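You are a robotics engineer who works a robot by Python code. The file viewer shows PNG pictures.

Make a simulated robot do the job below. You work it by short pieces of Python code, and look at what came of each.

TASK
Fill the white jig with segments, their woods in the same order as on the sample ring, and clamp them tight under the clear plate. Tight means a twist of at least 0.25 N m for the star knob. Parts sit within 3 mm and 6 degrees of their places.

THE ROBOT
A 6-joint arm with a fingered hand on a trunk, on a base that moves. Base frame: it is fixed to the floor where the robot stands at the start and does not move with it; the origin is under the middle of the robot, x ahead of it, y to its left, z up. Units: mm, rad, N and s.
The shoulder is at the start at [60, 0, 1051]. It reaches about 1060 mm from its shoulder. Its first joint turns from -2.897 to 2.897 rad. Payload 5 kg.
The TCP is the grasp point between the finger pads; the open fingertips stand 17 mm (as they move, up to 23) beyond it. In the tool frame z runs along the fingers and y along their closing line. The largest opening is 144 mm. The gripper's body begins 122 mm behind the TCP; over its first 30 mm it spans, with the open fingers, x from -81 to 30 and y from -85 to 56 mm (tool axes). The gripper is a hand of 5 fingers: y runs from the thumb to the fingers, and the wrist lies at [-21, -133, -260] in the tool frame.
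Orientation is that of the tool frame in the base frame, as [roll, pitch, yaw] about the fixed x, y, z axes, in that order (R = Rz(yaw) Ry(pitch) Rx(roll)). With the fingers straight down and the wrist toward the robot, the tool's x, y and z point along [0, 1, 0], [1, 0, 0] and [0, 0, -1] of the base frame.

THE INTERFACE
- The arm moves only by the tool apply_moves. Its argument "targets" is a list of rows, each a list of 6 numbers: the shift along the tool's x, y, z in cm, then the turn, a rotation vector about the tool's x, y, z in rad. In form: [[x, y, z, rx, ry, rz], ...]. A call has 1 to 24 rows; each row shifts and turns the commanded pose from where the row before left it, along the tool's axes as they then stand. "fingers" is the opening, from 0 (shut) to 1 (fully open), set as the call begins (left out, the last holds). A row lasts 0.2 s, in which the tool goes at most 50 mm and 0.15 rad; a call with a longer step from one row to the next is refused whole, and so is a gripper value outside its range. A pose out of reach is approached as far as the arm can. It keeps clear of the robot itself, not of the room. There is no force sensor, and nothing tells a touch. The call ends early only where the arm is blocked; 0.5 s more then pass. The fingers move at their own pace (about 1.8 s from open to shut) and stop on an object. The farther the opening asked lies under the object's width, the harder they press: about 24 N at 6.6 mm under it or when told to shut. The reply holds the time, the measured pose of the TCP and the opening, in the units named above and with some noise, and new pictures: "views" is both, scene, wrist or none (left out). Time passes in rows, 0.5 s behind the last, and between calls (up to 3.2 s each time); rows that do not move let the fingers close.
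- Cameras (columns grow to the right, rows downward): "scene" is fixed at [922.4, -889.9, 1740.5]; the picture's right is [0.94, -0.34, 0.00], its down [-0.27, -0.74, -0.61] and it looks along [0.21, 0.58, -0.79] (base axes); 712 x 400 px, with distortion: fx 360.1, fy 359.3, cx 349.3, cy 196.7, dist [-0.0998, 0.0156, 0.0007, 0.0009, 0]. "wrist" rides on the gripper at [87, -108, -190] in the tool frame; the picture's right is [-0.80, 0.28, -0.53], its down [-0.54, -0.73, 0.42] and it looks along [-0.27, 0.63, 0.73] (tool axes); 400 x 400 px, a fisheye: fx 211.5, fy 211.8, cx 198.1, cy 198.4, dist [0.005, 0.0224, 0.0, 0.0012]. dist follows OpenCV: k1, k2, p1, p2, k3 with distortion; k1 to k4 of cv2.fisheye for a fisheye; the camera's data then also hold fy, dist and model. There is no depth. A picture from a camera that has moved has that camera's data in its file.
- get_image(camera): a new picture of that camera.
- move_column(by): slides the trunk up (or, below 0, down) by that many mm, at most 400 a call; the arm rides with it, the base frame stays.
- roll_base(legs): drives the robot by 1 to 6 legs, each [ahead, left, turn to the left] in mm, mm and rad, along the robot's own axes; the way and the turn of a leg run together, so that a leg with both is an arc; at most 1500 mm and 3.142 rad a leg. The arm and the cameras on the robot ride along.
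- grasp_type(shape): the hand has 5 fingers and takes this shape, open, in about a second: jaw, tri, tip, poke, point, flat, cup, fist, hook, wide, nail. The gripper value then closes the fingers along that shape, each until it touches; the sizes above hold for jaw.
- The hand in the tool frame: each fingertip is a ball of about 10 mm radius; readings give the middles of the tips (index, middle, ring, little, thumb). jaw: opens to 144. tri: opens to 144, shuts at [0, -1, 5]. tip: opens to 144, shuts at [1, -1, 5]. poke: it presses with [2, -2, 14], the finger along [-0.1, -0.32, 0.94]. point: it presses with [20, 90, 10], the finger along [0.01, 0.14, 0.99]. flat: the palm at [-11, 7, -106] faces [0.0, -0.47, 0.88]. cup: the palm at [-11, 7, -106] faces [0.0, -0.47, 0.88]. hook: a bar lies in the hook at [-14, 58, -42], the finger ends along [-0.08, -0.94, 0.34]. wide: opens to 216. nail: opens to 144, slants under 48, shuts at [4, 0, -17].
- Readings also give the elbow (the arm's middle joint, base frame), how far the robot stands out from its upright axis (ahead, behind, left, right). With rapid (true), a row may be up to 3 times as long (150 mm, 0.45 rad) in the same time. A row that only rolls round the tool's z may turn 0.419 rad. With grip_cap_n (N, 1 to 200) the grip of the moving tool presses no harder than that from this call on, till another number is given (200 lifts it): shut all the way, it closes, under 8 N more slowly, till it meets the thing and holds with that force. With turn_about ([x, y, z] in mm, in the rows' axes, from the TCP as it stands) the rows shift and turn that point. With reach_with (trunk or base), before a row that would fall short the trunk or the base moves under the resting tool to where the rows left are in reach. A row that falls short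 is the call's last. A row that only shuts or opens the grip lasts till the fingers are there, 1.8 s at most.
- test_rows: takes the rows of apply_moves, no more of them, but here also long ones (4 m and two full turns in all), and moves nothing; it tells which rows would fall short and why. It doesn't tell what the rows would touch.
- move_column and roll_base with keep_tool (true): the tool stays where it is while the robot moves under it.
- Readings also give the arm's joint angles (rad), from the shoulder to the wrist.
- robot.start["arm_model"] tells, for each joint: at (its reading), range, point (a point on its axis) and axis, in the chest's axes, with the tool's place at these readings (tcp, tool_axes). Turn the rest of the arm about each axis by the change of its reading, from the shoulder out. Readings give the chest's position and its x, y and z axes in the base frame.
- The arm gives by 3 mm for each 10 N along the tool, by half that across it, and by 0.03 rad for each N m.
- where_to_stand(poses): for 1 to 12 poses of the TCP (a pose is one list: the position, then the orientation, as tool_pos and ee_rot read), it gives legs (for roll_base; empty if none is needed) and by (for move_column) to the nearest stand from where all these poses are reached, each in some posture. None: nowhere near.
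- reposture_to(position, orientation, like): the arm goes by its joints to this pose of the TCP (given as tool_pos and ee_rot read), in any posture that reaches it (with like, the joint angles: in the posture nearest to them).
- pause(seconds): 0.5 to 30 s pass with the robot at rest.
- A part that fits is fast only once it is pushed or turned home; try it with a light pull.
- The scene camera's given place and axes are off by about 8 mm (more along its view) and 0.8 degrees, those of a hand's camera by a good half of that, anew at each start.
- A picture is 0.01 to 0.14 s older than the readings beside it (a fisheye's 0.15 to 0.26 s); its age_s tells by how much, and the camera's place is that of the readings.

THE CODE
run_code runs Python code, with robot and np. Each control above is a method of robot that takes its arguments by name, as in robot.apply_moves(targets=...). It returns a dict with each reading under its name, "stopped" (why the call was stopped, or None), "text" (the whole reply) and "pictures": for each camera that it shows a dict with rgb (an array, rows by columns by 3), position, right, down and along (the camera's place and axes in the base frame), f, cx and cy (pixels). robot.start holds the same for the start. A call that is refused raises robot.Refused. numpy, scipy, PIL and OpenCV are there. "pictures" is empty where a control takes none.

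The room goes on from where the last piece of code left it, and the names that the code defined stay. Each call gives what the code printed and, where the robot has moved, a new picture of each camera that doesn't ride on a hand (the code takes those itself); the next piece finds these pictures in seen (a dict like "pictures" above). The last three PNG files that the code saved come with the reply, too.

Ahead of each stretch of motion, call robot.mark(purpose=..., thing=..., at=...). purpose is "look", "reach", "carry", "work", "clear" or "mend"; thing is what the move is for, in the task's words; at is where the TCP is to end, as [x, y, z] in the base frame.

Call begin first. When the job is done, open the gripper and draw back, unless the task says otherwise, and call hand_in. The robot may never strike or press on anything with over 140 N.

Request:
begin()

```text
The code runs in /workdir/runs/start0.
time_s: 0.0
tool_pos: [384.4, -335.4, 1080.4]
ee_rot: [-3.141, 0.0, 1.572]
gripper_width: 143.5
shape: jaw
fingertips: [[9.1, 80.9, 4.6], [-16.2, 82.1, 6.2], [-38.9, 83.2, -0.1], [-61.4, 80.4, -25.8], [-0.7, -83.6, 3.3]]
joint angles: [1.077, -0.119, 0.0, 1.946, 0.298, 1.262, -1.676]
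elbow: [59.1, 3.4, 1405.5]
trunk travel left (down, up): [-460.0, 130.0]
robot x, y, heading: [-1.4, -1.5, 0.004]
stands out: [492.0, 319.0, 319.0, 423.0]
chest position: [-0.8, -0.0, 1050.9]
chest axes: [[1.0, 0.0, -0.0002], [0.0, 1.0, 0.0004], [0.0002, -0.0004, 1.0]]
at 0 s; pictures: scene
```

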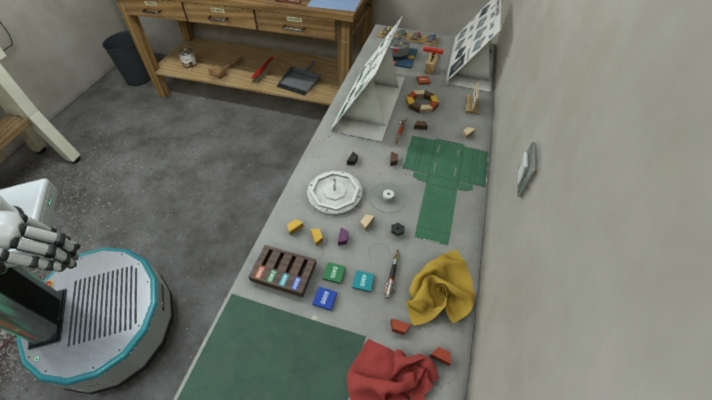

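```python
import numpy as np, cv2, json
from PIL import Image
s=robot.start
for k,v in s.items():
    if k not in('pictures',): print(k, ':', v)
for k,v in s['pictures'].items():
    print(k,{a:b for a,b in v.items() if a!='rgb'})
im=s['pictures']['scene']['rgb']
Image.fromarray(im[0:400,220:520]).resize((1200,1600),Image.LANCZOS).save('s0.png')
r=robot.get_image(camera='wrist')
print(r.keys())
p=r['pictures']['wrist']
print({a:b for a,b in p.items() if a!='rgb'})
Image.fromarray(p['rgb']).resize((1000,1000),Image.LANCZOS).save('w0.png')
```

```text
stopped : None
text : time_s: 0.0
tool_pos: [384.4, -335.4, 1080.4]
ee_rot: [-3.141, 0.0, 1.572]
gripper_width: 143.5
shape: jaw
fingertips: [[9.1, 80.9, 4.6], [-16.2, 82.1, 6.2], [-38.9, 83.2, -0.1], [-61.4, 80.4, -25.8], [-0.7, -83.6, 3.3]]
joint angles: [1.077, -0.119, 0.0, 1.946, 0.298, 1.262, -1.676]
elbow: [59.1, 3.4, 1405.5]
trunk travel left (down, up): [-460.0, 130.0]
robot x, y, heading: [-1.4, -1.5, 0.004]
stands out: [492.0, 319.0, 319.0, 423.0]
chest position: [-0.8, -0.0, 1050.9]
chest axes: [[1.0, 0.0, -0.0002], [0.0, 1.0, 0.0004], [0.0002, -0.0004, 1.0]]
time_s : 0.0
tool_pos : [384.4, -335.4, 1080.4]
ee_rot : [-3.141, 0.0, 1.572]
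gripper_width : 143.5
shape : jaw
fingertips : [[9.1, 80.9, 4.6], [-16.2, 82.1, 6.2], [-38.9, 83.2, -0.1], [-61.4, 80.4, -25.8], [-0.7, -83.6, 3.3]]
joint angles : [1.077, -0.119, 0.0, 1.946, 0.298, 1.262, -1.676]
elbow : [59.1, 3.4, 1405.5]
trunk travel left (down, up) : [-460.0, 130.0]
robot x, y, heading : [-1.4, -1.5, 0.004]
stands out : [492.0, 319.0, 319.0, 423.0]
chest position : [-0.8, -0.0, 1050.9]
chest axes : [[1.0, 0.0, -0.0002], [0.0, 1.0, 0.0004], [0.0002, -0.0004, 1.0]]
arm_model : {'at': [1.07739, -0.11921, 0.0, 1.94674, 0.29793, 1.26117, -1.67587], 'range': [[-2.86234, 2.86234], [-1.46608, 2.05949], [0.0, 0.0], [0.03491, 2.56563], [-2.86234, 2.86234], [-2.86234, 2.86234], [-3.00197, 3.00197]], 'point': [[59.8, 0.3, -171.4], [59.8, 0.4, 0.3], [53.8, 11.5, 105.6], [58.2, 3.4, 356.1], [123.1, -117.2, 360.7], [250.9, -354.9, 290.0], [293.1, -354.9, 234.1]], 'axis': [[0.0002, -0.0004, -1.0], [0.8807, 0.4737, 0.0], [0.0, 0.0, 0.0], [0.8807, 0.4737, 0.0], [0.4582, -0.8519, -0.2536], [0.9887, -0.0907, 0.1191], [0.602, -0.0003, -0.7985]], 'slides': [False, False, False, False, False, False, False], 'tcp': [384.3, -333.7, 29.8], 'tool_axes': [[0.0, 1.0, -0.0004], [1.0, 0.0, 0.0002], [0.0002, -0.0004, -1.0]]}
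scene {'position': array([ 922.4, -889.9, 1740.5]), 'right': array([ 0.9421, -0.3355,  0.    ]), 'down': array([-0.2651, -0.7445, -0.6127]), 'along': array([ 0.2055,  0.5772, -0.7903]), 'f': 360.1, 'cx': 349.3, 'cy': 196.7, 'fy': 359.3, 'dist': array([-0.0998,  0.0156,  0.0007,  0.0009,  0.    ]), 'model': 'radial', 'age_s': 0.039}
wrist {'position': array([ 278.5, -246.2, 1268.7]), 'right': array([ 0.2835, -0.796 ,  0.5348]), 'down': array([-0.7254, -0.5428, -0.4233]), 'along': array([ 0.6272, -0.268 , -0.7313]), 'f': 211.5, 'cx': 198.1, 'cy': 198.4, 'fy': 211.8, 'dist': array([0.005 , 0.0224, 0.    , 0.0012]), 'model': 'fisheye', 'age_s': 0.238}
dict_keys(['stopped', 'text', 'taken', 'pictures'])
{'position': array([ 278.5, -246.2, 1268.7]), 'right': array([ 0.2835, -0.796 ,  0.5348]), 'down': array([-0.7254, -0.5428, -0.4233]), 'along': array([ 0.6272, -0.268 , -0.7313]), 'f': 211.5, 'cx': 198.1, 'cy': 198.4, 'fy': 211.8, 'dist': array([0.005 , 0.0224, 0.    , 0.0012]), 'model': 'fisheye', 'age_s': 0.238}
at 0 s; pictures: s0.png, w0.png
```

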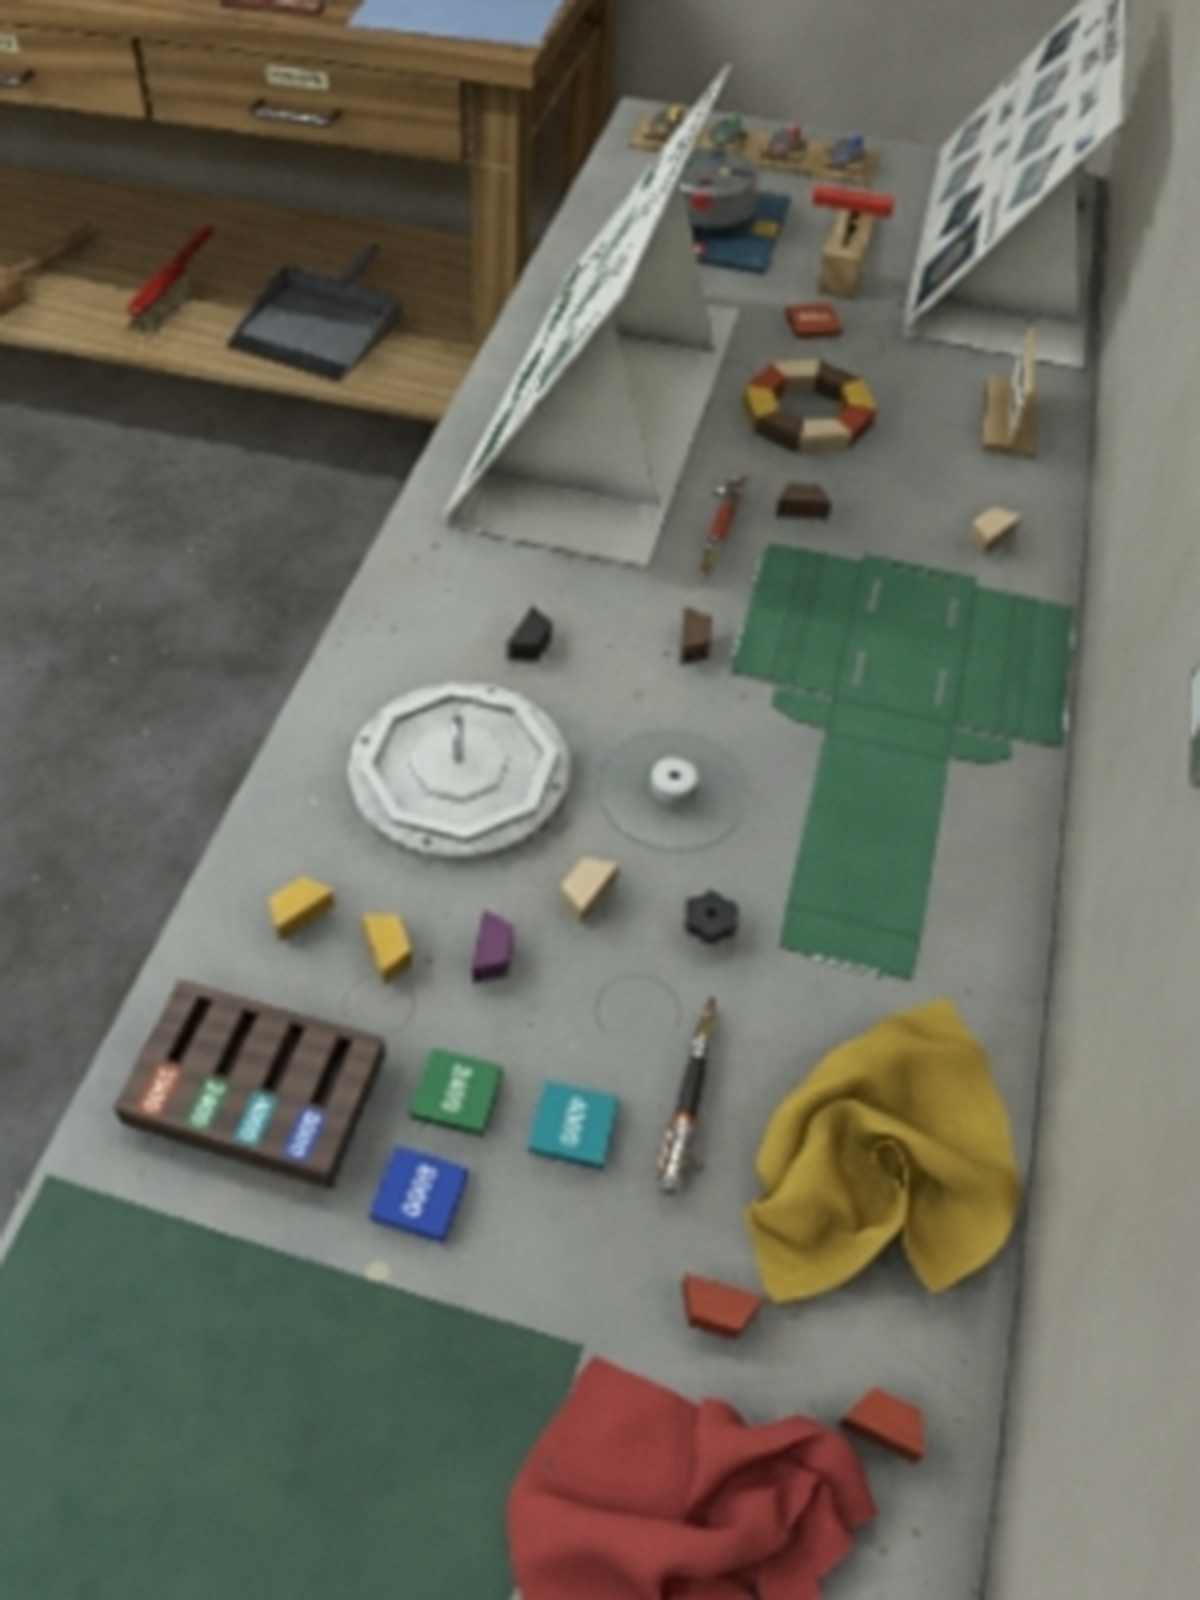

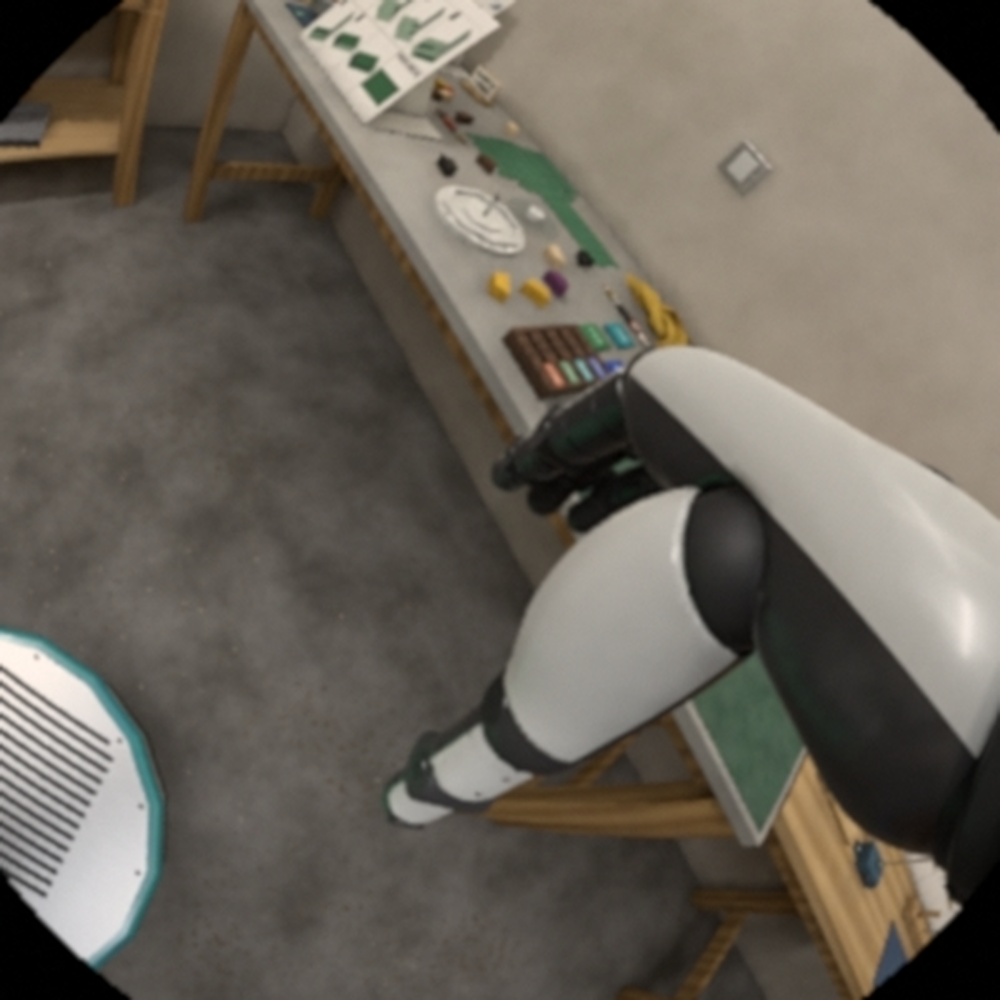

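```python
from scipy.spatial.transform import Rotation as Rot
from scipy.optimize import least_squares
def grab(cam,n=6):
    ps=[robot.get_image(camera=cam)['pictures'][cam] for i in range(n)]
    p=dict(ps[-1]); p['rgb']=np.mean([q['rgb'].astype(np.float32) for q in ps],0)
    for k in('position','right','down','along'): p[k]=np.mean([q[k] for q in ps],0)
    return p
def camR(p):
    M=np.array([p['right'],p['down'],p['along']]).T
    u,_,vt=np.linalg.svd(M); return u@vt
def Kmat(p): return np.array([[p['f'],0,p['cx']],[0,p['fy'],p['cy']],[0,0,1.]])
def ray(p,uv):
    uv=np.array(uv,float).reshape(-1,1,2)
    if p['model']=='fisheye':
        x=(uv[:,0,0]-p['cx'])/p['f'];y=(uv[:,0,1]-p['cy'])/p['fy'];td=np.hypot(x,y);th=td.copy();k=p['dist']
        for i in range(30): th=td/(1+k[0]*th**2+k[1]*th**4+k[2]*th**6+k[3]*th**8) *0.5+th*0.5
        d=np.stack([np.sin(th)*x/np.maximum(td,1e-9),np.sin(th)*y/np.maximum(td,1e-9),np.cos(th)],1)
    else:
        n=cv2.undistortPointsIter(uv,Kmat(p),np.array(p['dist']),None,None,(3,100,1e-9))[:,0]
        d=np.c_[n,np.ones(len(n))]
    d=d@camR(p).T
    return d/np.linalg.norm(d,axis=1,keepdims=True)
def proj(p,X):
    X=np.array(X,float).reshape(-1,3);c=(X-p['position'])@camR(p);k=p['dist']
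    if p['model']=='fisheye':
        r=np.hypot(c[:,0],c[:,1]);th=np.arctan2(r,c[:,2]);td=th*(1+k[0]*th**2+k[1]*th**4+k[2]*th**6+k[3]*th**8)
        x=td*c[:,0]/np.maximum(r,1e-9);y=td*c[:,1]/np.maximum(r,1e-9)
    else:
        a=c[:,0]/c[:,2];b=c[:,1]/c[:,2];r2=a*a+b*b;g=1+k[0]*r2+k[1]*r2*r2+k[4]*r2**3
        x=a*g+2*k[2]*a*b+k[3]*(r2+2*a*a);y=b*g+k[2]*(r2+2*b*b)+2*k[3]*a*b
    return np.c_[p['f']*x+p['cx'],p['fy']*y+p['cy']]
def onz(p,uv,z):
    d=ray(p,uv);t=(z-p['position'][2])/d[:,2];return p['position']+d*t[:,None]
def tri(obs):
    A=np.zeros((3,3));b=np.zeros(3)
    for p,uv in obs:
        d=ray(p,uv)[0];M=np.eye(3)-np.outer(d,d);A+=M;b+=M@p['position']
    X=np.linalg.solve(A,b)
    return X,[np.round(proj(p,X)[0]-uv,1) for p,uv in obs]
def crop(p,x0,y0,x1,y1,sc,name,grid=10,gam=1.0):
    a=np.clip(p['rgb'],0,255).astype(np.float32)
    if gam!=1: a=255*(a/255)**gam
    M=np.array([[1/sc,0,x0],[0,1/sc,y0]])
    o=cv2.warpAffine(a,M,(int((x1-x0)*sc),int((y1-y0)*sc)),flags=cv2.INTER_CUBIC|cv2.WARP_INVERSE_MAP)
    o=np.clip(o,0,255).astype(np.uint8).copy()
    if grid:
        for x in range(int(np.ceil(x0/grid))*grid,x1,grid):
            X=int((x-x0)*sc);cv2.line(o,(X,0),(X,8),(255,255,0),1);cv2.putText(o,str(x),(X+2,20),0,0.4,(255,255,0),1)
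        for y in range(int(np.ceil(y0/grid))*grid,y1,grid):
            Y=int((y-y0)*sc);cv2.line(o,(0,Y),(8,Y),(255,255,0),1);cv2.putText(o,str(y),(10,Y+4),0,0.4,(255,255,0),1)
    if name: Image.fromarray(o).save(name)
    return o
S0=grab('scene',12);W0=grab('wrist',8)
crop(S0,280,140,420,260,9,'a.png')
crop(S0,390,70,490,150,12,'b.png')
crop(W0,160,20,280,170,8,'c.png')
```

```text
at 0 s; pictures: a.png, b.png, c.png
```

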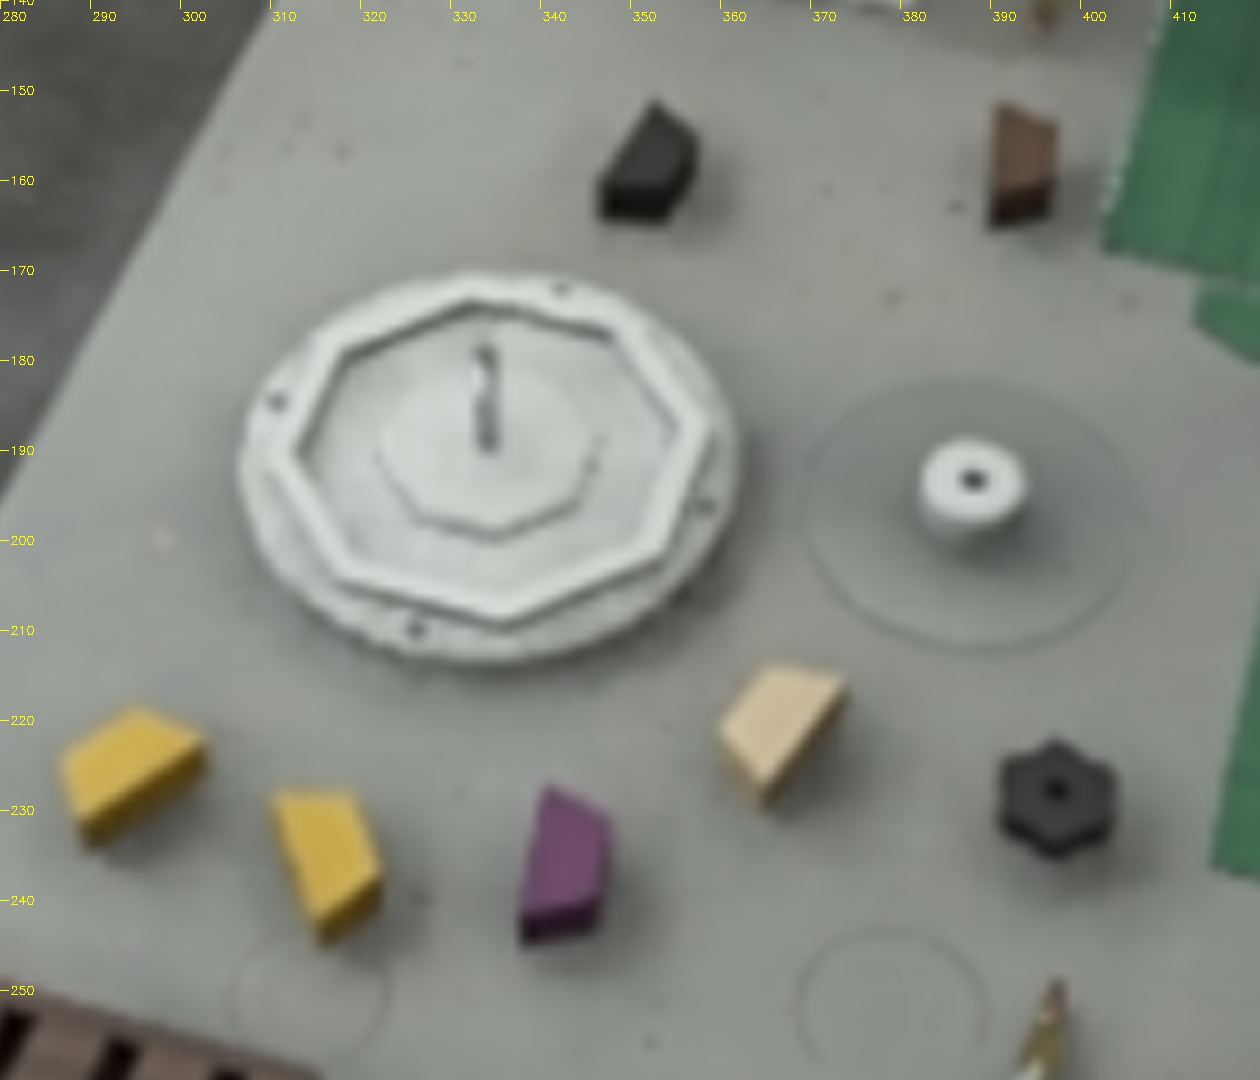

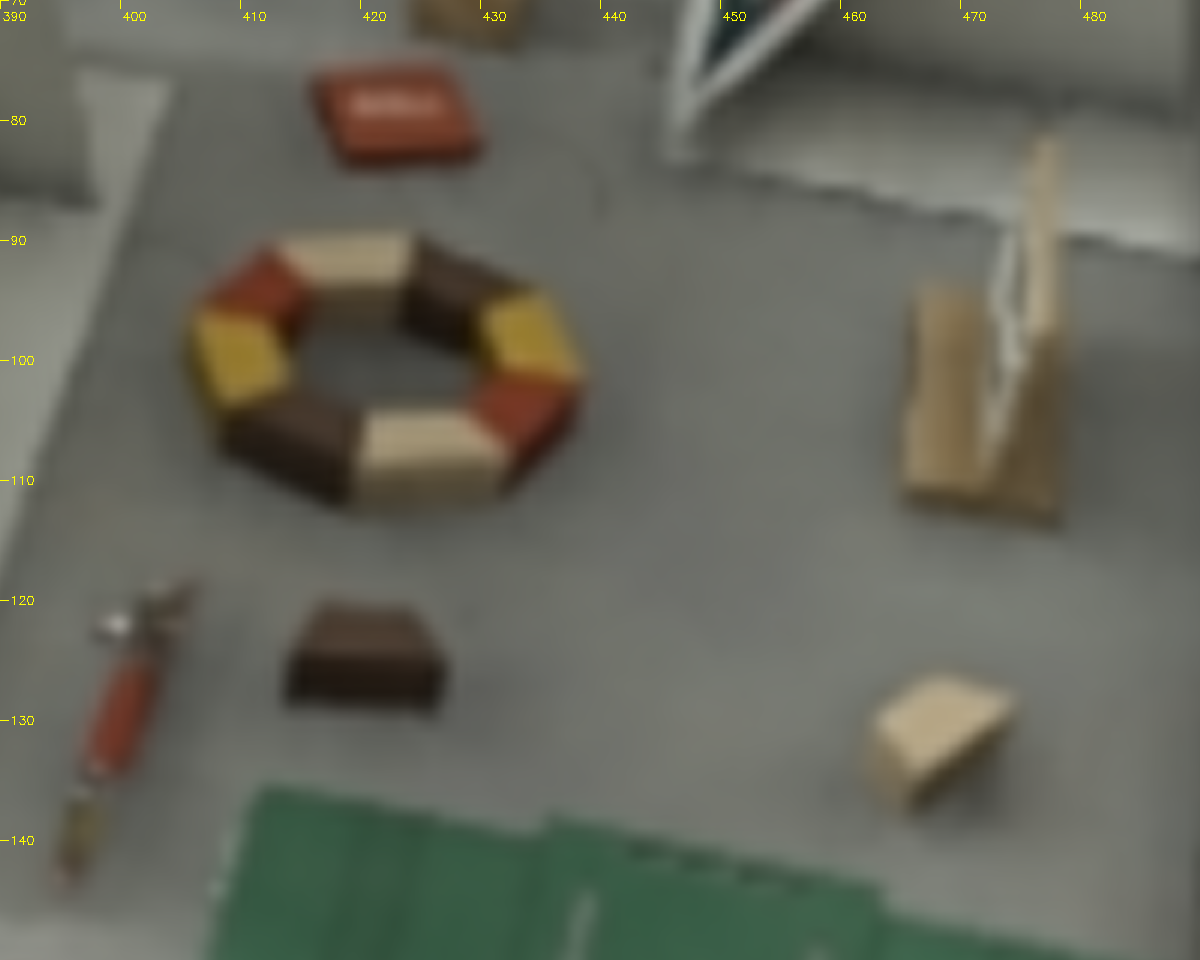

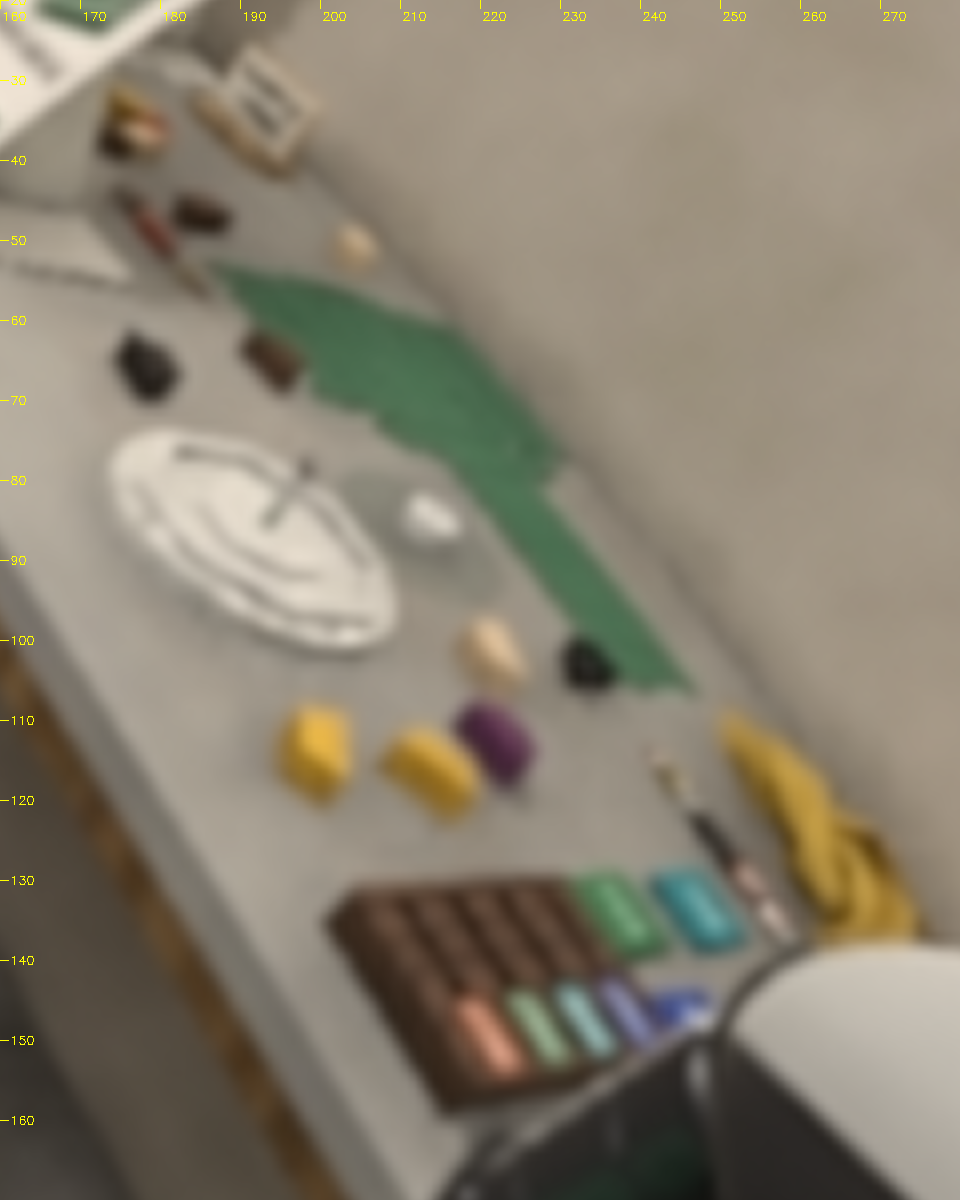

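```python
pairs={'y1':((294.5,225.5),(199.5,113.5)),'y2':((316.5,235.5),(214,116.5)),'purple':((343,236),(222,113)),'cream1':((367,221.5),(221.5,101.5)),'knob':((397.5,229),(233.5,103)),'hub':((388,194.5),(213.7,84.5)),'black':((352,158.5),(178.2,66)),'br1':((393.5,158.5),(194,65)),'br2':((420.5,125),(185,47)),'cream2':((468,131.5),(204.5,50.7)),'studtop':((334,178.5),(198.3,78.3)),'studbase':((334.2,189.5),(193.5,85.5)),'green':((334,273.3),(237.3,134)),'teal':((363.5,281),(247.3,133.7))}
for k,(a,b) in pairs.items():
    X,e=tri([(S0,a),(W0,b)]);print(k,X.round(0),e)
crop(S0,370,300,480,400,10,'a.png')
```

```text
y1 [ 968. -284.  859.] [array([ 0.2, -2.6]), array([0.5, 2. ])]
y2 [1019. -339.  858.] [array([ 0.3, -2.7]), array([0.4, 1.9])]
purple [1091. -363.  856.] [array([ 0.3, -3. ]), array([0.4, 2. ])]
cream1 [1175. -338.  858.] [array([ 0.2, -3.5]), array([0.5, 2.2])]
knob [1249. -394.  859.] [array([ 0.2, -3.6]), array([0.4, 2.1])]
hub [1274. -264.  859.] [array([-0. , -3.8]), array([0.4, 2.4])]
black [1221.  -77.  853.] [array([-0.2, -2.7]), array([0.3, 1.9])]
br1 [1358. -119.  849.] [array([-0.2, -3.1]), array([0.3, 2. ])]
br2 [1527.    9.  847.] [array([-0.3, -2.7]), array([0.2, 1.7])]
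cream2 [1679.  -82.  851.] [array([-0.3, -3.5]), array([0.3, 1.9])]
studtop [1121. -192.  906.] [array([-0.1, -1.8]), array([0.2, 1.2])]
studbase [1119. -196.  864.] [array([-0. , -2.8]), array([0.4, 2. ])]
green [1032. -463.  853.] [array([ 0.7, -4.1]), array([0.7, 2.6])]
teal [1099. -511.  852.] [array([ 0.6, -3.9]), array([0.6, 2.3])]
at 0 s; pictures: a.png
```

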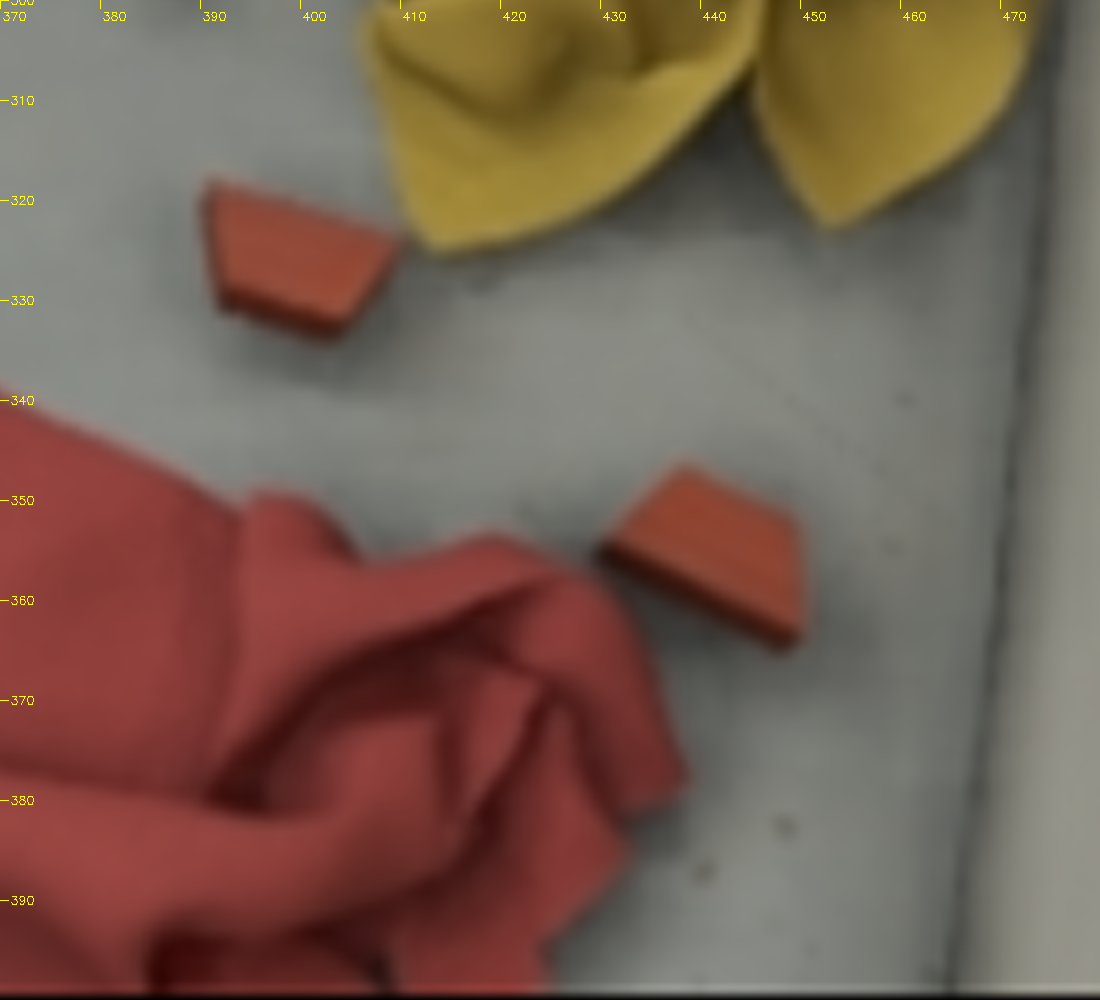

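```python
def topdown(p,x0,x1,y0,y1,z,sc,name=None,grid=100,gam=1.0):
    # image: right = +x, up = +y
    xs=x0+np.arange(int((x1-x0)*sc))/sc; ys=y1-np.arange(int((y1-y0)*sc))/sc
    X,Y=np.meshgrid(xs,ys);P=np.c_[X.ravel(),Y.ravel(),np.full(X.size,z)]
    uv=proj(p,P).astype(np.float32)
    a=np.clip(p['rgb'],0,255).astype(np.float32)
    if gam!=1: a=255*(a/255)**gam
    o=cv2.remap(a,uv[:,0].reshape(X.shape),uv[:,1].reshape(X.shape),cv2.INTER_CUBIC)
    o=np.clip(o,0,255).astype(np.uint8).copy()
    if grid:
        for x in range(int(np.ceil(x0/grid))*grid,int(x1),grid):
            U=int((x-x0)*sc);cv2.putText(o,str(x),(U+2,12),0,0.4,(255,255,0),1)
            for y in range(int(np.ceil(y0/grid))*grid,int(y1),grid):
                V=int((y1-y)*sc);cv2.drawMarker(o,(U,V),(0,255,255),cv2.MARKER_CROSS,5,1)
        for y in range(int(np.ceil(y0/grid))*grid,int(y1),grid):
            V=int((y1-y)*sc);cv2.putText(o,str(y),(2,V),0,0.4,(255,255,0),1)
    if name: Image.fromarray(o).save(name)
    return o
topdown(S0,500,2000,-1000,500,860,0.9,'a.png')
topdown(S0,-500,2300,-1100,1500,0,0.45,'b.png',200)
```

```text
at 0 s; pictures: a.png, b.png
```

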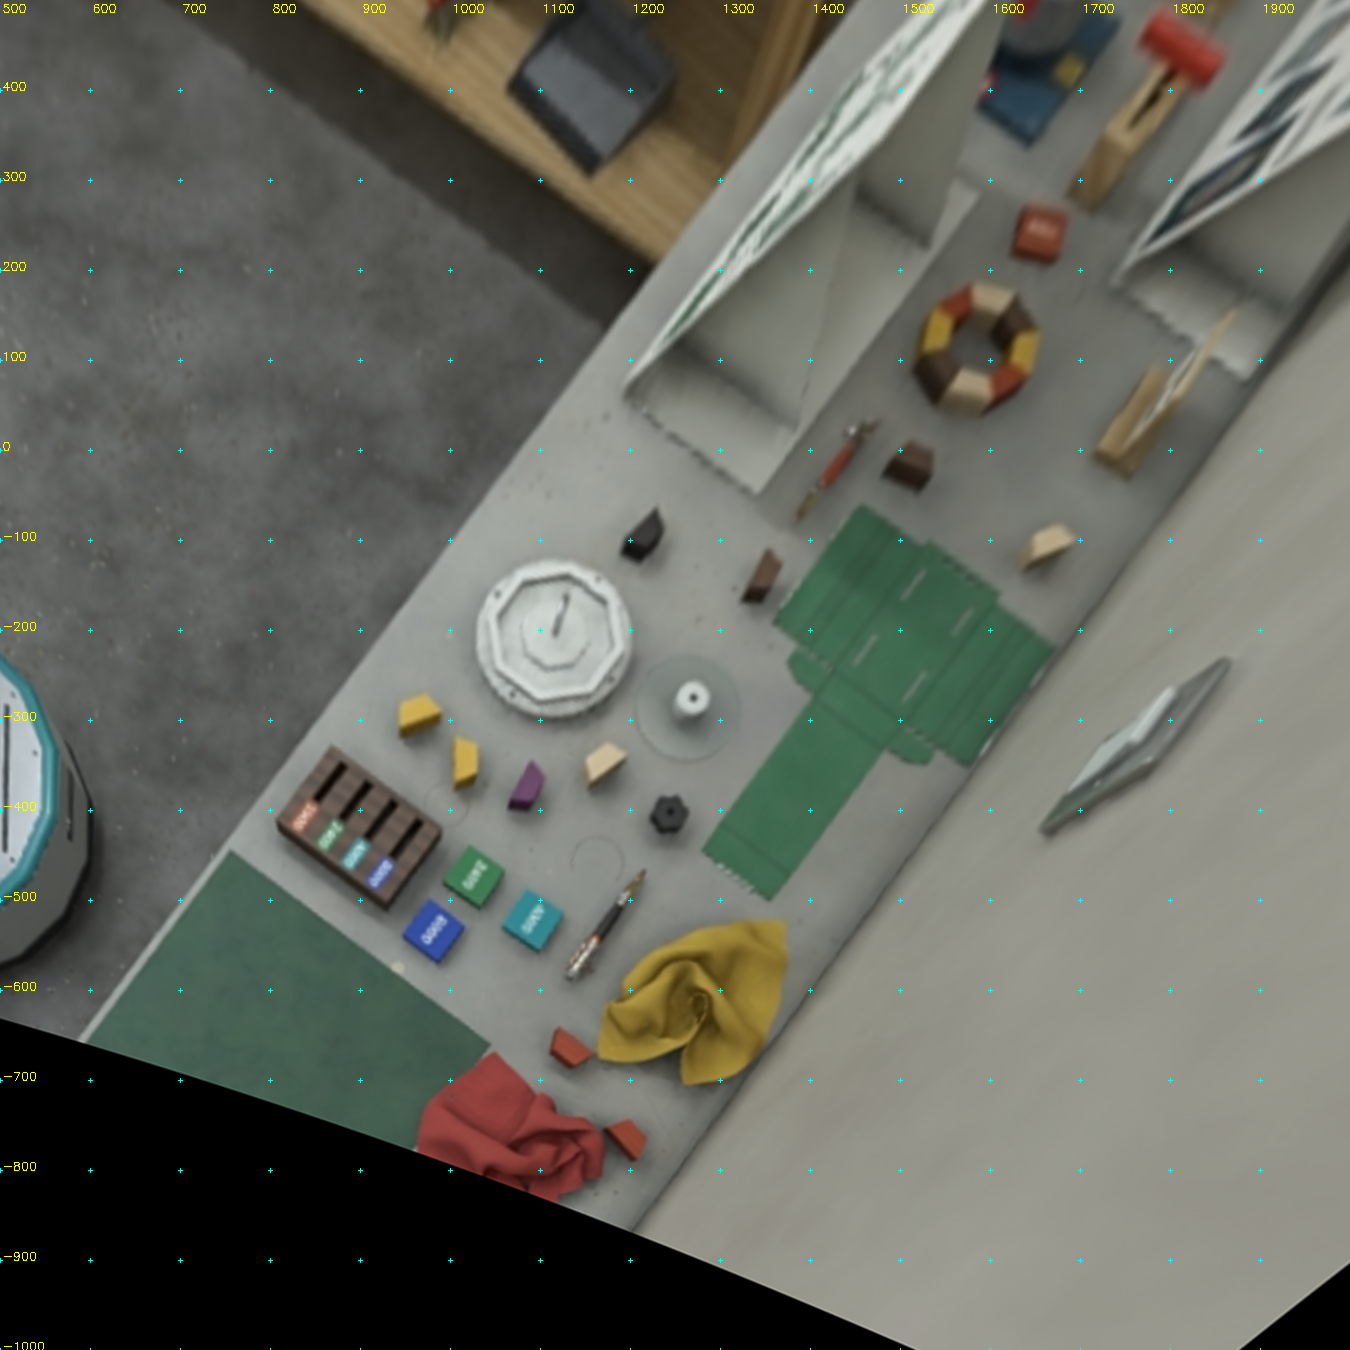

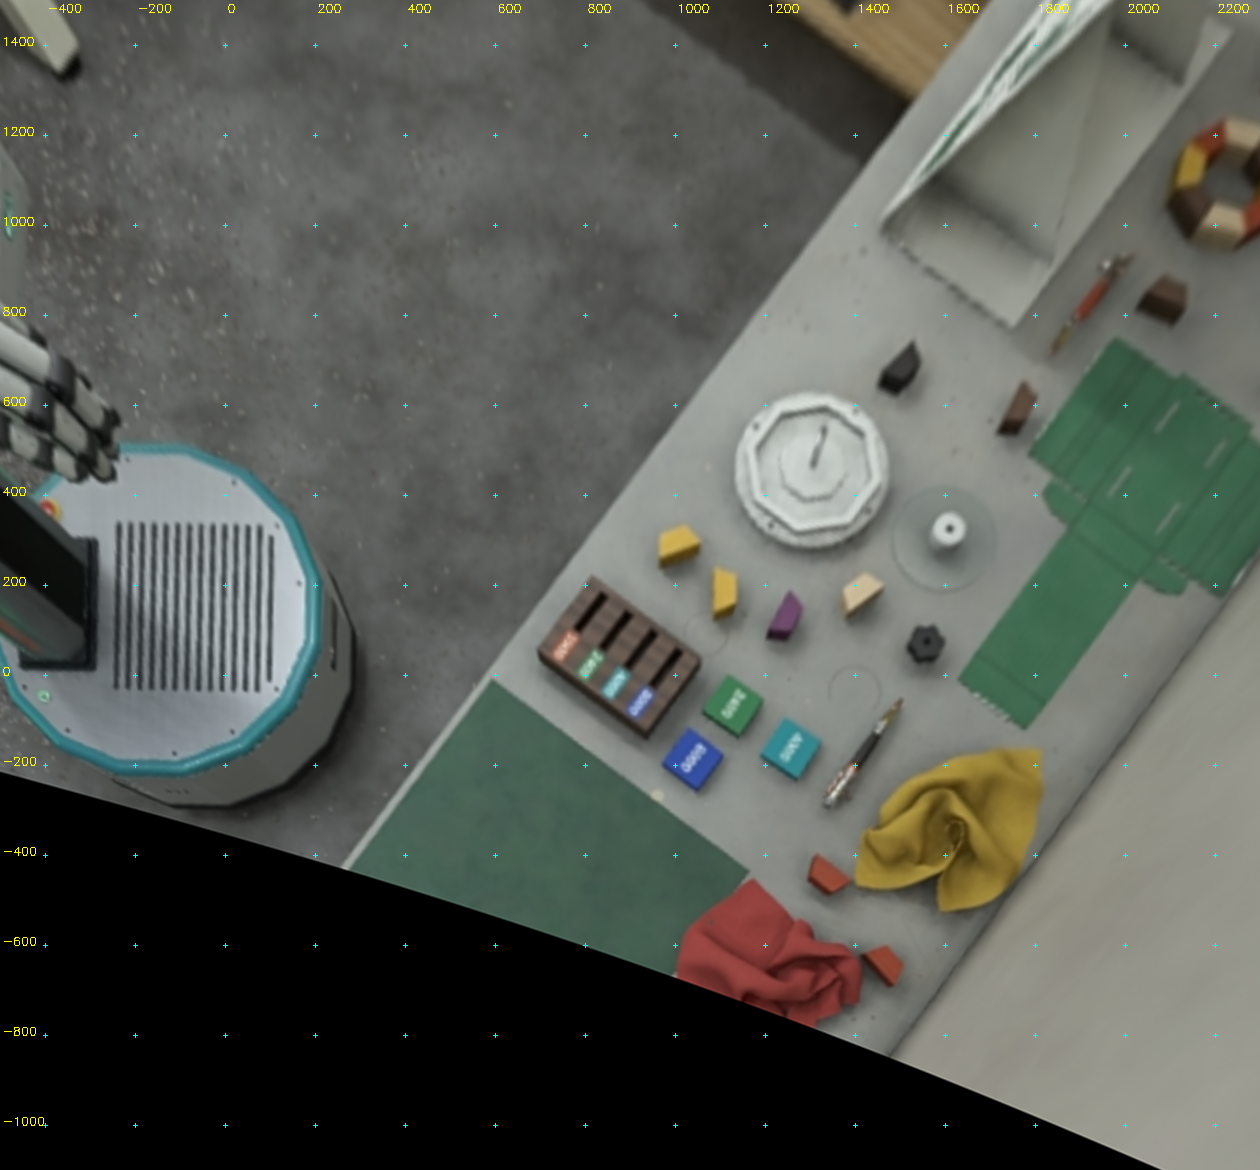

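```python
crop(S0,320,0,420,150,8,'a.png')
crop(W0,60,0,260,110,6,'b.png')
crop(W0,140,180,400,400,5,'c.png',gam=0.7)
```

```text
at 0 s; pictures: a.png, b.png, c.png
```

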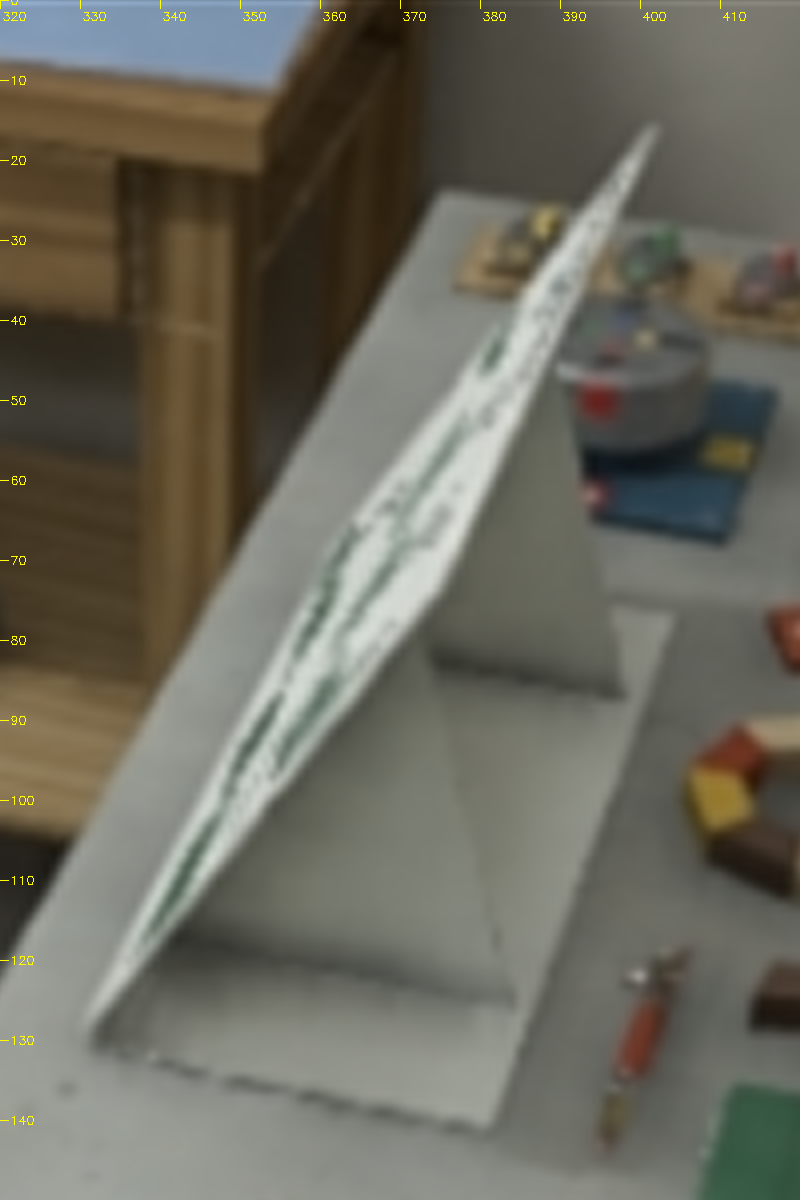

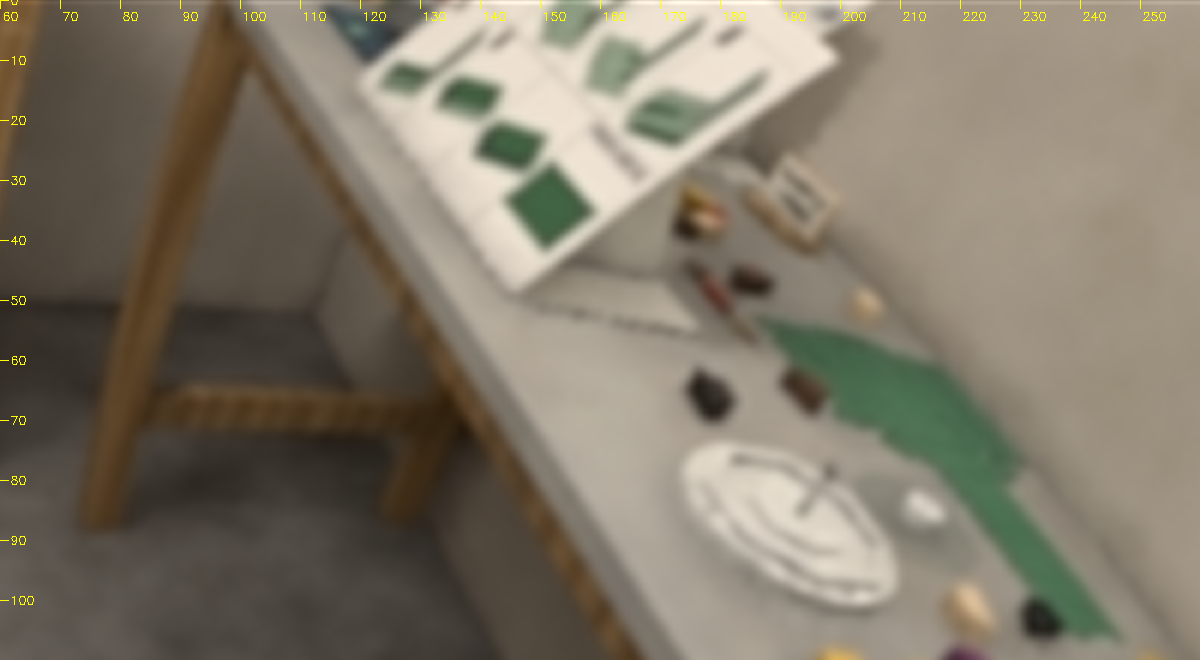

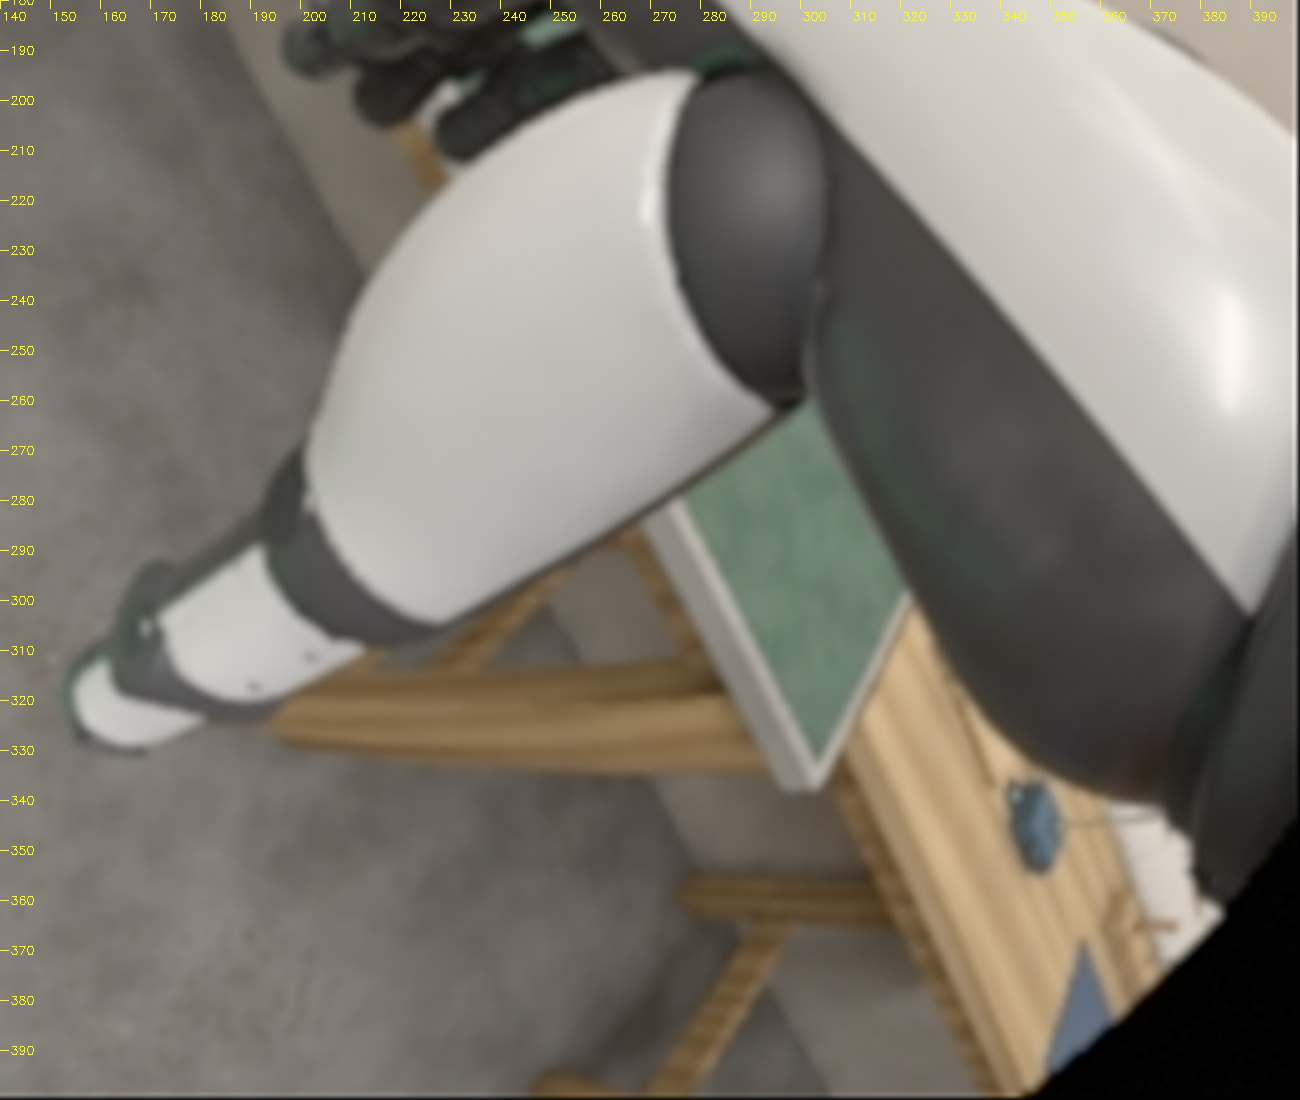

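```python
U=np.array([0.8,-0.6,0]);V=np.array([0.6,0.8,0])
def uv(X): X=np.array(X);return np.round([X@U,X@V,X[2]],0)
def xy(u,v,z=0): return u*U+v*V+np.array([0,0,z])
print('leg L',uv(onz(W0,(77,88),0)[0]),'leg R',uv(onz(W0,(185,324),0)[0]),'corner',uv(onz(W0,(303,336),845)[0]))
for k,a,b in[('easel bottom',(331,129),(146,49)),('easel top',(374.5,74),(199.5,9.5)),('easel base back',(381,141),(177,55.5)),('sign top',(477.5,97.5),(200,33.5))]:
    X,e=tri([(S0,a),(W0,b)]);print(k,uv(X),e)
print('edge',[uv(onz(S0,q,845)[0]) for q in[(176,399),(280,196),(310,140),(375,24)]])
print('wall',[uv(onz(S0,q,845)[0]) for q in[(465,399),(475,310),(488,170),(494,100)]])
print('wall box',[tri([(S0,a),(W0,b)]) for a,b in [((527,169),(298,66.5))]])
am=robot.start['arm_model']
AT=np.array(am['at']);RG=np.array(am['range']);PT=np.array(am['point']);AX=np.array(am['axis']);TCP0=np.array(am['tcp']);TA0=np.array(am['tool_axes']).T
J=[0,1,3,4,5,6]
def fk(q,allp=False):
    R=np.eye(3);t=np.zeros(3);pts=[]
    for j in J:
        a=AX[j]/np.linalg.norm(AX[j]);Rj=Rot.from_rotvec(a*(q[j]-AT[j])).as_matrix()
        pts.append(R@PT[j]+t)
        t=t+R@(PT[j]-Rj@PT[j]);R=R@Rj
    if allp: return R@TCP0+t,R@TA0,pts
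    return R@TCP0+t,R@TA0
def ik(p,R,q0):
    def f(x):
        q=np.zeros(7);q[J]=x;P,RR=fk(q)
        return np.r_[(P-p),300*Rot.from_matrix(RR@R.T).as_rotvec()]
    s=least_squares(f,np.clip(np.array(q0)[J],RG[J,0]+1e-4,RG[J,1]-1e-4),bounds=(RG[J,0],RG[J,1]))
    q=np.zeros(7);q[J]=s.x;return q,np.linalg.norm(s.fun)
def Rdown(psi):
    # tool y (thumb->fingers) points along heading psi
    y=np.array([np.cos(psi),np.sin(psi),0]);z=np.array([0,0,-1.]);return np.c_[np.cross(y,z),y,z]
for e in(0.035,1.0,2.0,2.565):
    q=AT.copy();q[3]=e;P,R,pts=fk(q,True);print(e,np.linalg.norm(pts[4]-pts[1]))
# yaw sweep for a tool 400 mm ahead of shoulder
for dist,dz in[(330,-190),(430,-190),(430,-300),(530,-190)]:
  print('dist',dist,dz)
  for sgn in(1,-1):
    q=AT.copy();q[0]=0
    q,e=ik(np.array([60+dist,0,dz]),Rdown(0),q)
    for d in range(0,250,10):
        q,e=ik(np.array([60+dist,0,dz]),Rdown(np.radians(sgn*d)),q)
        if d%30==0 or e>1: print(sgn*d,q[J].round(2),round(e,1))
        if e>1: break
```

```text
leg L [ 865. 1571.    0.] leg R [ 904. -498.    0.] corner [ 882. -517.  845.]
easel bottom [902. 797. 846.] [array([-0.3, -2. ]), array([0.3, 1.5])]
easel top [1053.  803. 1109.] [array([-0.6, -3. ]), array([0.1, 1.9])]
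easel base back [1094.  800.  840.] [array([-0.3, -2.8]), array([0.3, 1.9])]
sign top [1402. 1084.  907.] [array([-0.3, -3.1]), array([0.2, 1.7])]
edge [array([ 862., -171.,  845.]), array([855., 442., 845.]), array([854., 710., 845.]), array([ 854., 1636.,  845.])]
wall [array([1486.,   30.,  845.]), array([1484.,  248.,  845.]), array([1481.,  754.,  845.]), array([1482., 1160.,  845.])]
wall box [(array([1457.08937083, -528.40695411, 1185.7988656 ]), [array([-0.1, -5.1]), array([0.1, 2.1])])]
0.035 765.2148281404093
1.0 708.4878807758179
2.0 481.0055850167523
2.565 297.25866866508767
dist 330 -190
0 [ 0.11 -0.24  2.57  0.12  0.38 -0.41] 62.2
0 [ 0.11 -0.24  2.57  0.12  0.38 -0.41] 62.2
dist 430 -190
0 [ 0.07 -0.11  2.54  0.58  0.09 -0.68] 0.0
30 [ 0.26 -0.    2.43  0.98  0.57 -1.89] 0.0
60 [ 0.32  0.16  2.23  0.65  0.98 -2.29] 0.0
90 [ 0.29  0.31  2.02  0.32  1.33 -2.64] 0.0
120 [ 0.2   0.44  1.83 -0.01  1.63 -3.  ] 0.1
130 [ 0.12  0.45  1.8  -0.1   1.64 -3.  ] 25.9
0 [ 0.07 -0.11  2.54  0.58  0.09 -0.68] 0.0
-30 [-0.16 -0.08  2.51 -1.28  0.49  1.57] 0.0
-60 [-0.29  0.06  2.36 -1.19  0.95  1.79] 0.0
-90 [-0.31  0.22  2.15 -1.06  1.31  1.94] 0.0
-120 [-0.26  0.37  1.94 -0.93  1.61  2.09] 0.0
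-150 [-0.16  0.48  1.77 -0.79  1.82  2.28] 0.0
-180 [-0.04  0.53  1.69 -0.59  1.91  2.55] 0.0
-210 [ 0.09  0.52  1.71 -0.32  1.84  2.9 ] 0.0
-220 [ 0.14  0.5   1.73 -0.23  1.8   3.  ] 5.6
dist 430 -300
0 [ 0.07  0.25  2.56 -0.06 -0.36  0.17] 0.0
30 [ 0.26  0.31  2.44 -1.22 -0.52  0.79] 0.0
60 [ 0.32  0.42  2.25 -1.77 -0.81  0.98] 0.0
90 [ 0.29  0.54  2.03 -2.05 -1.12  0.99] 0.0
120 [ 0.2   0.64  1.84 -2.24 -1.39  0.92] 0.0
150 [ 0.09  0.71  1.72 -2.41 -1.58  0.76] 0.0
180 [-0.04  0.72  1.7  -2.63 -1.64  0.52] 0.0
210 [-0.15  0.69  1.74 -2.86 -1.61  0.23] 11.8
0 [ 0.07  0.25  2.56 -0.06 -0.36  0.17] 0.0
-30 [-0.16  0.26  2.53  1.29 -0.49 -0.43] 0.0
-60 [-0.29  0.35  2.37  2.1  -0.78 -0.49] 0.0
-90 [-0.31  0.47  2.16  2.63 -1.08 -0.34] 0.0
-110 [-0.28  0.54  2.05  2.86 -1.23 -0.16] 10.1
dist 530 -190
0 [ 0.05  0.15  2.25  0.28  0.12 -0.39] 0.0
30 [ 0.2   0.23  2.14  0.89  0.56 -1.74] 0.0
60 [ 0.26  0.38  1.92  0.6   1.01 -2.17] 0.0
90 [ 0.24  0.54  1.67  0.27  1.42 -2.56] 0.0
120 [ 0.17  0.68  1.44 -0.07  1.79 -2.98] 0.0
130 [ 0.11  0.69  1.42 -0.16  1.8  -3.  ] 27.0
0 [ 0.05  0.15  2.25  0.28  0.12 -0.39] 0.0
-30 [-0.12  0.17  2.22 -1.2   0.49  1.45] 0.0
-60 [-0.23  0.28  2.06 -1.16  0.96  1.67] 0.0
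-90 [-0.26  0.44  1.83 -1.08  1.37  1.81] 0.0
-120 [-0.21  0.6   1.57 -1.    1.75  1.94] 0.0
-150 [-0.13  0.73  1.36 -0.92  2.04  2.12] 0.0
-180 [-0.03  0.8   1.24 -0.74  2.18  2.41] 0.0
-210 [ 0.07  0.78  1.27 -0.44  2.08  2.84] 0.0
-230 [ 0.17  0.77  1.3  -0.25  2.03  3.  ] 30.1
at 0 s; pictures: none, as the robot has not moved
```

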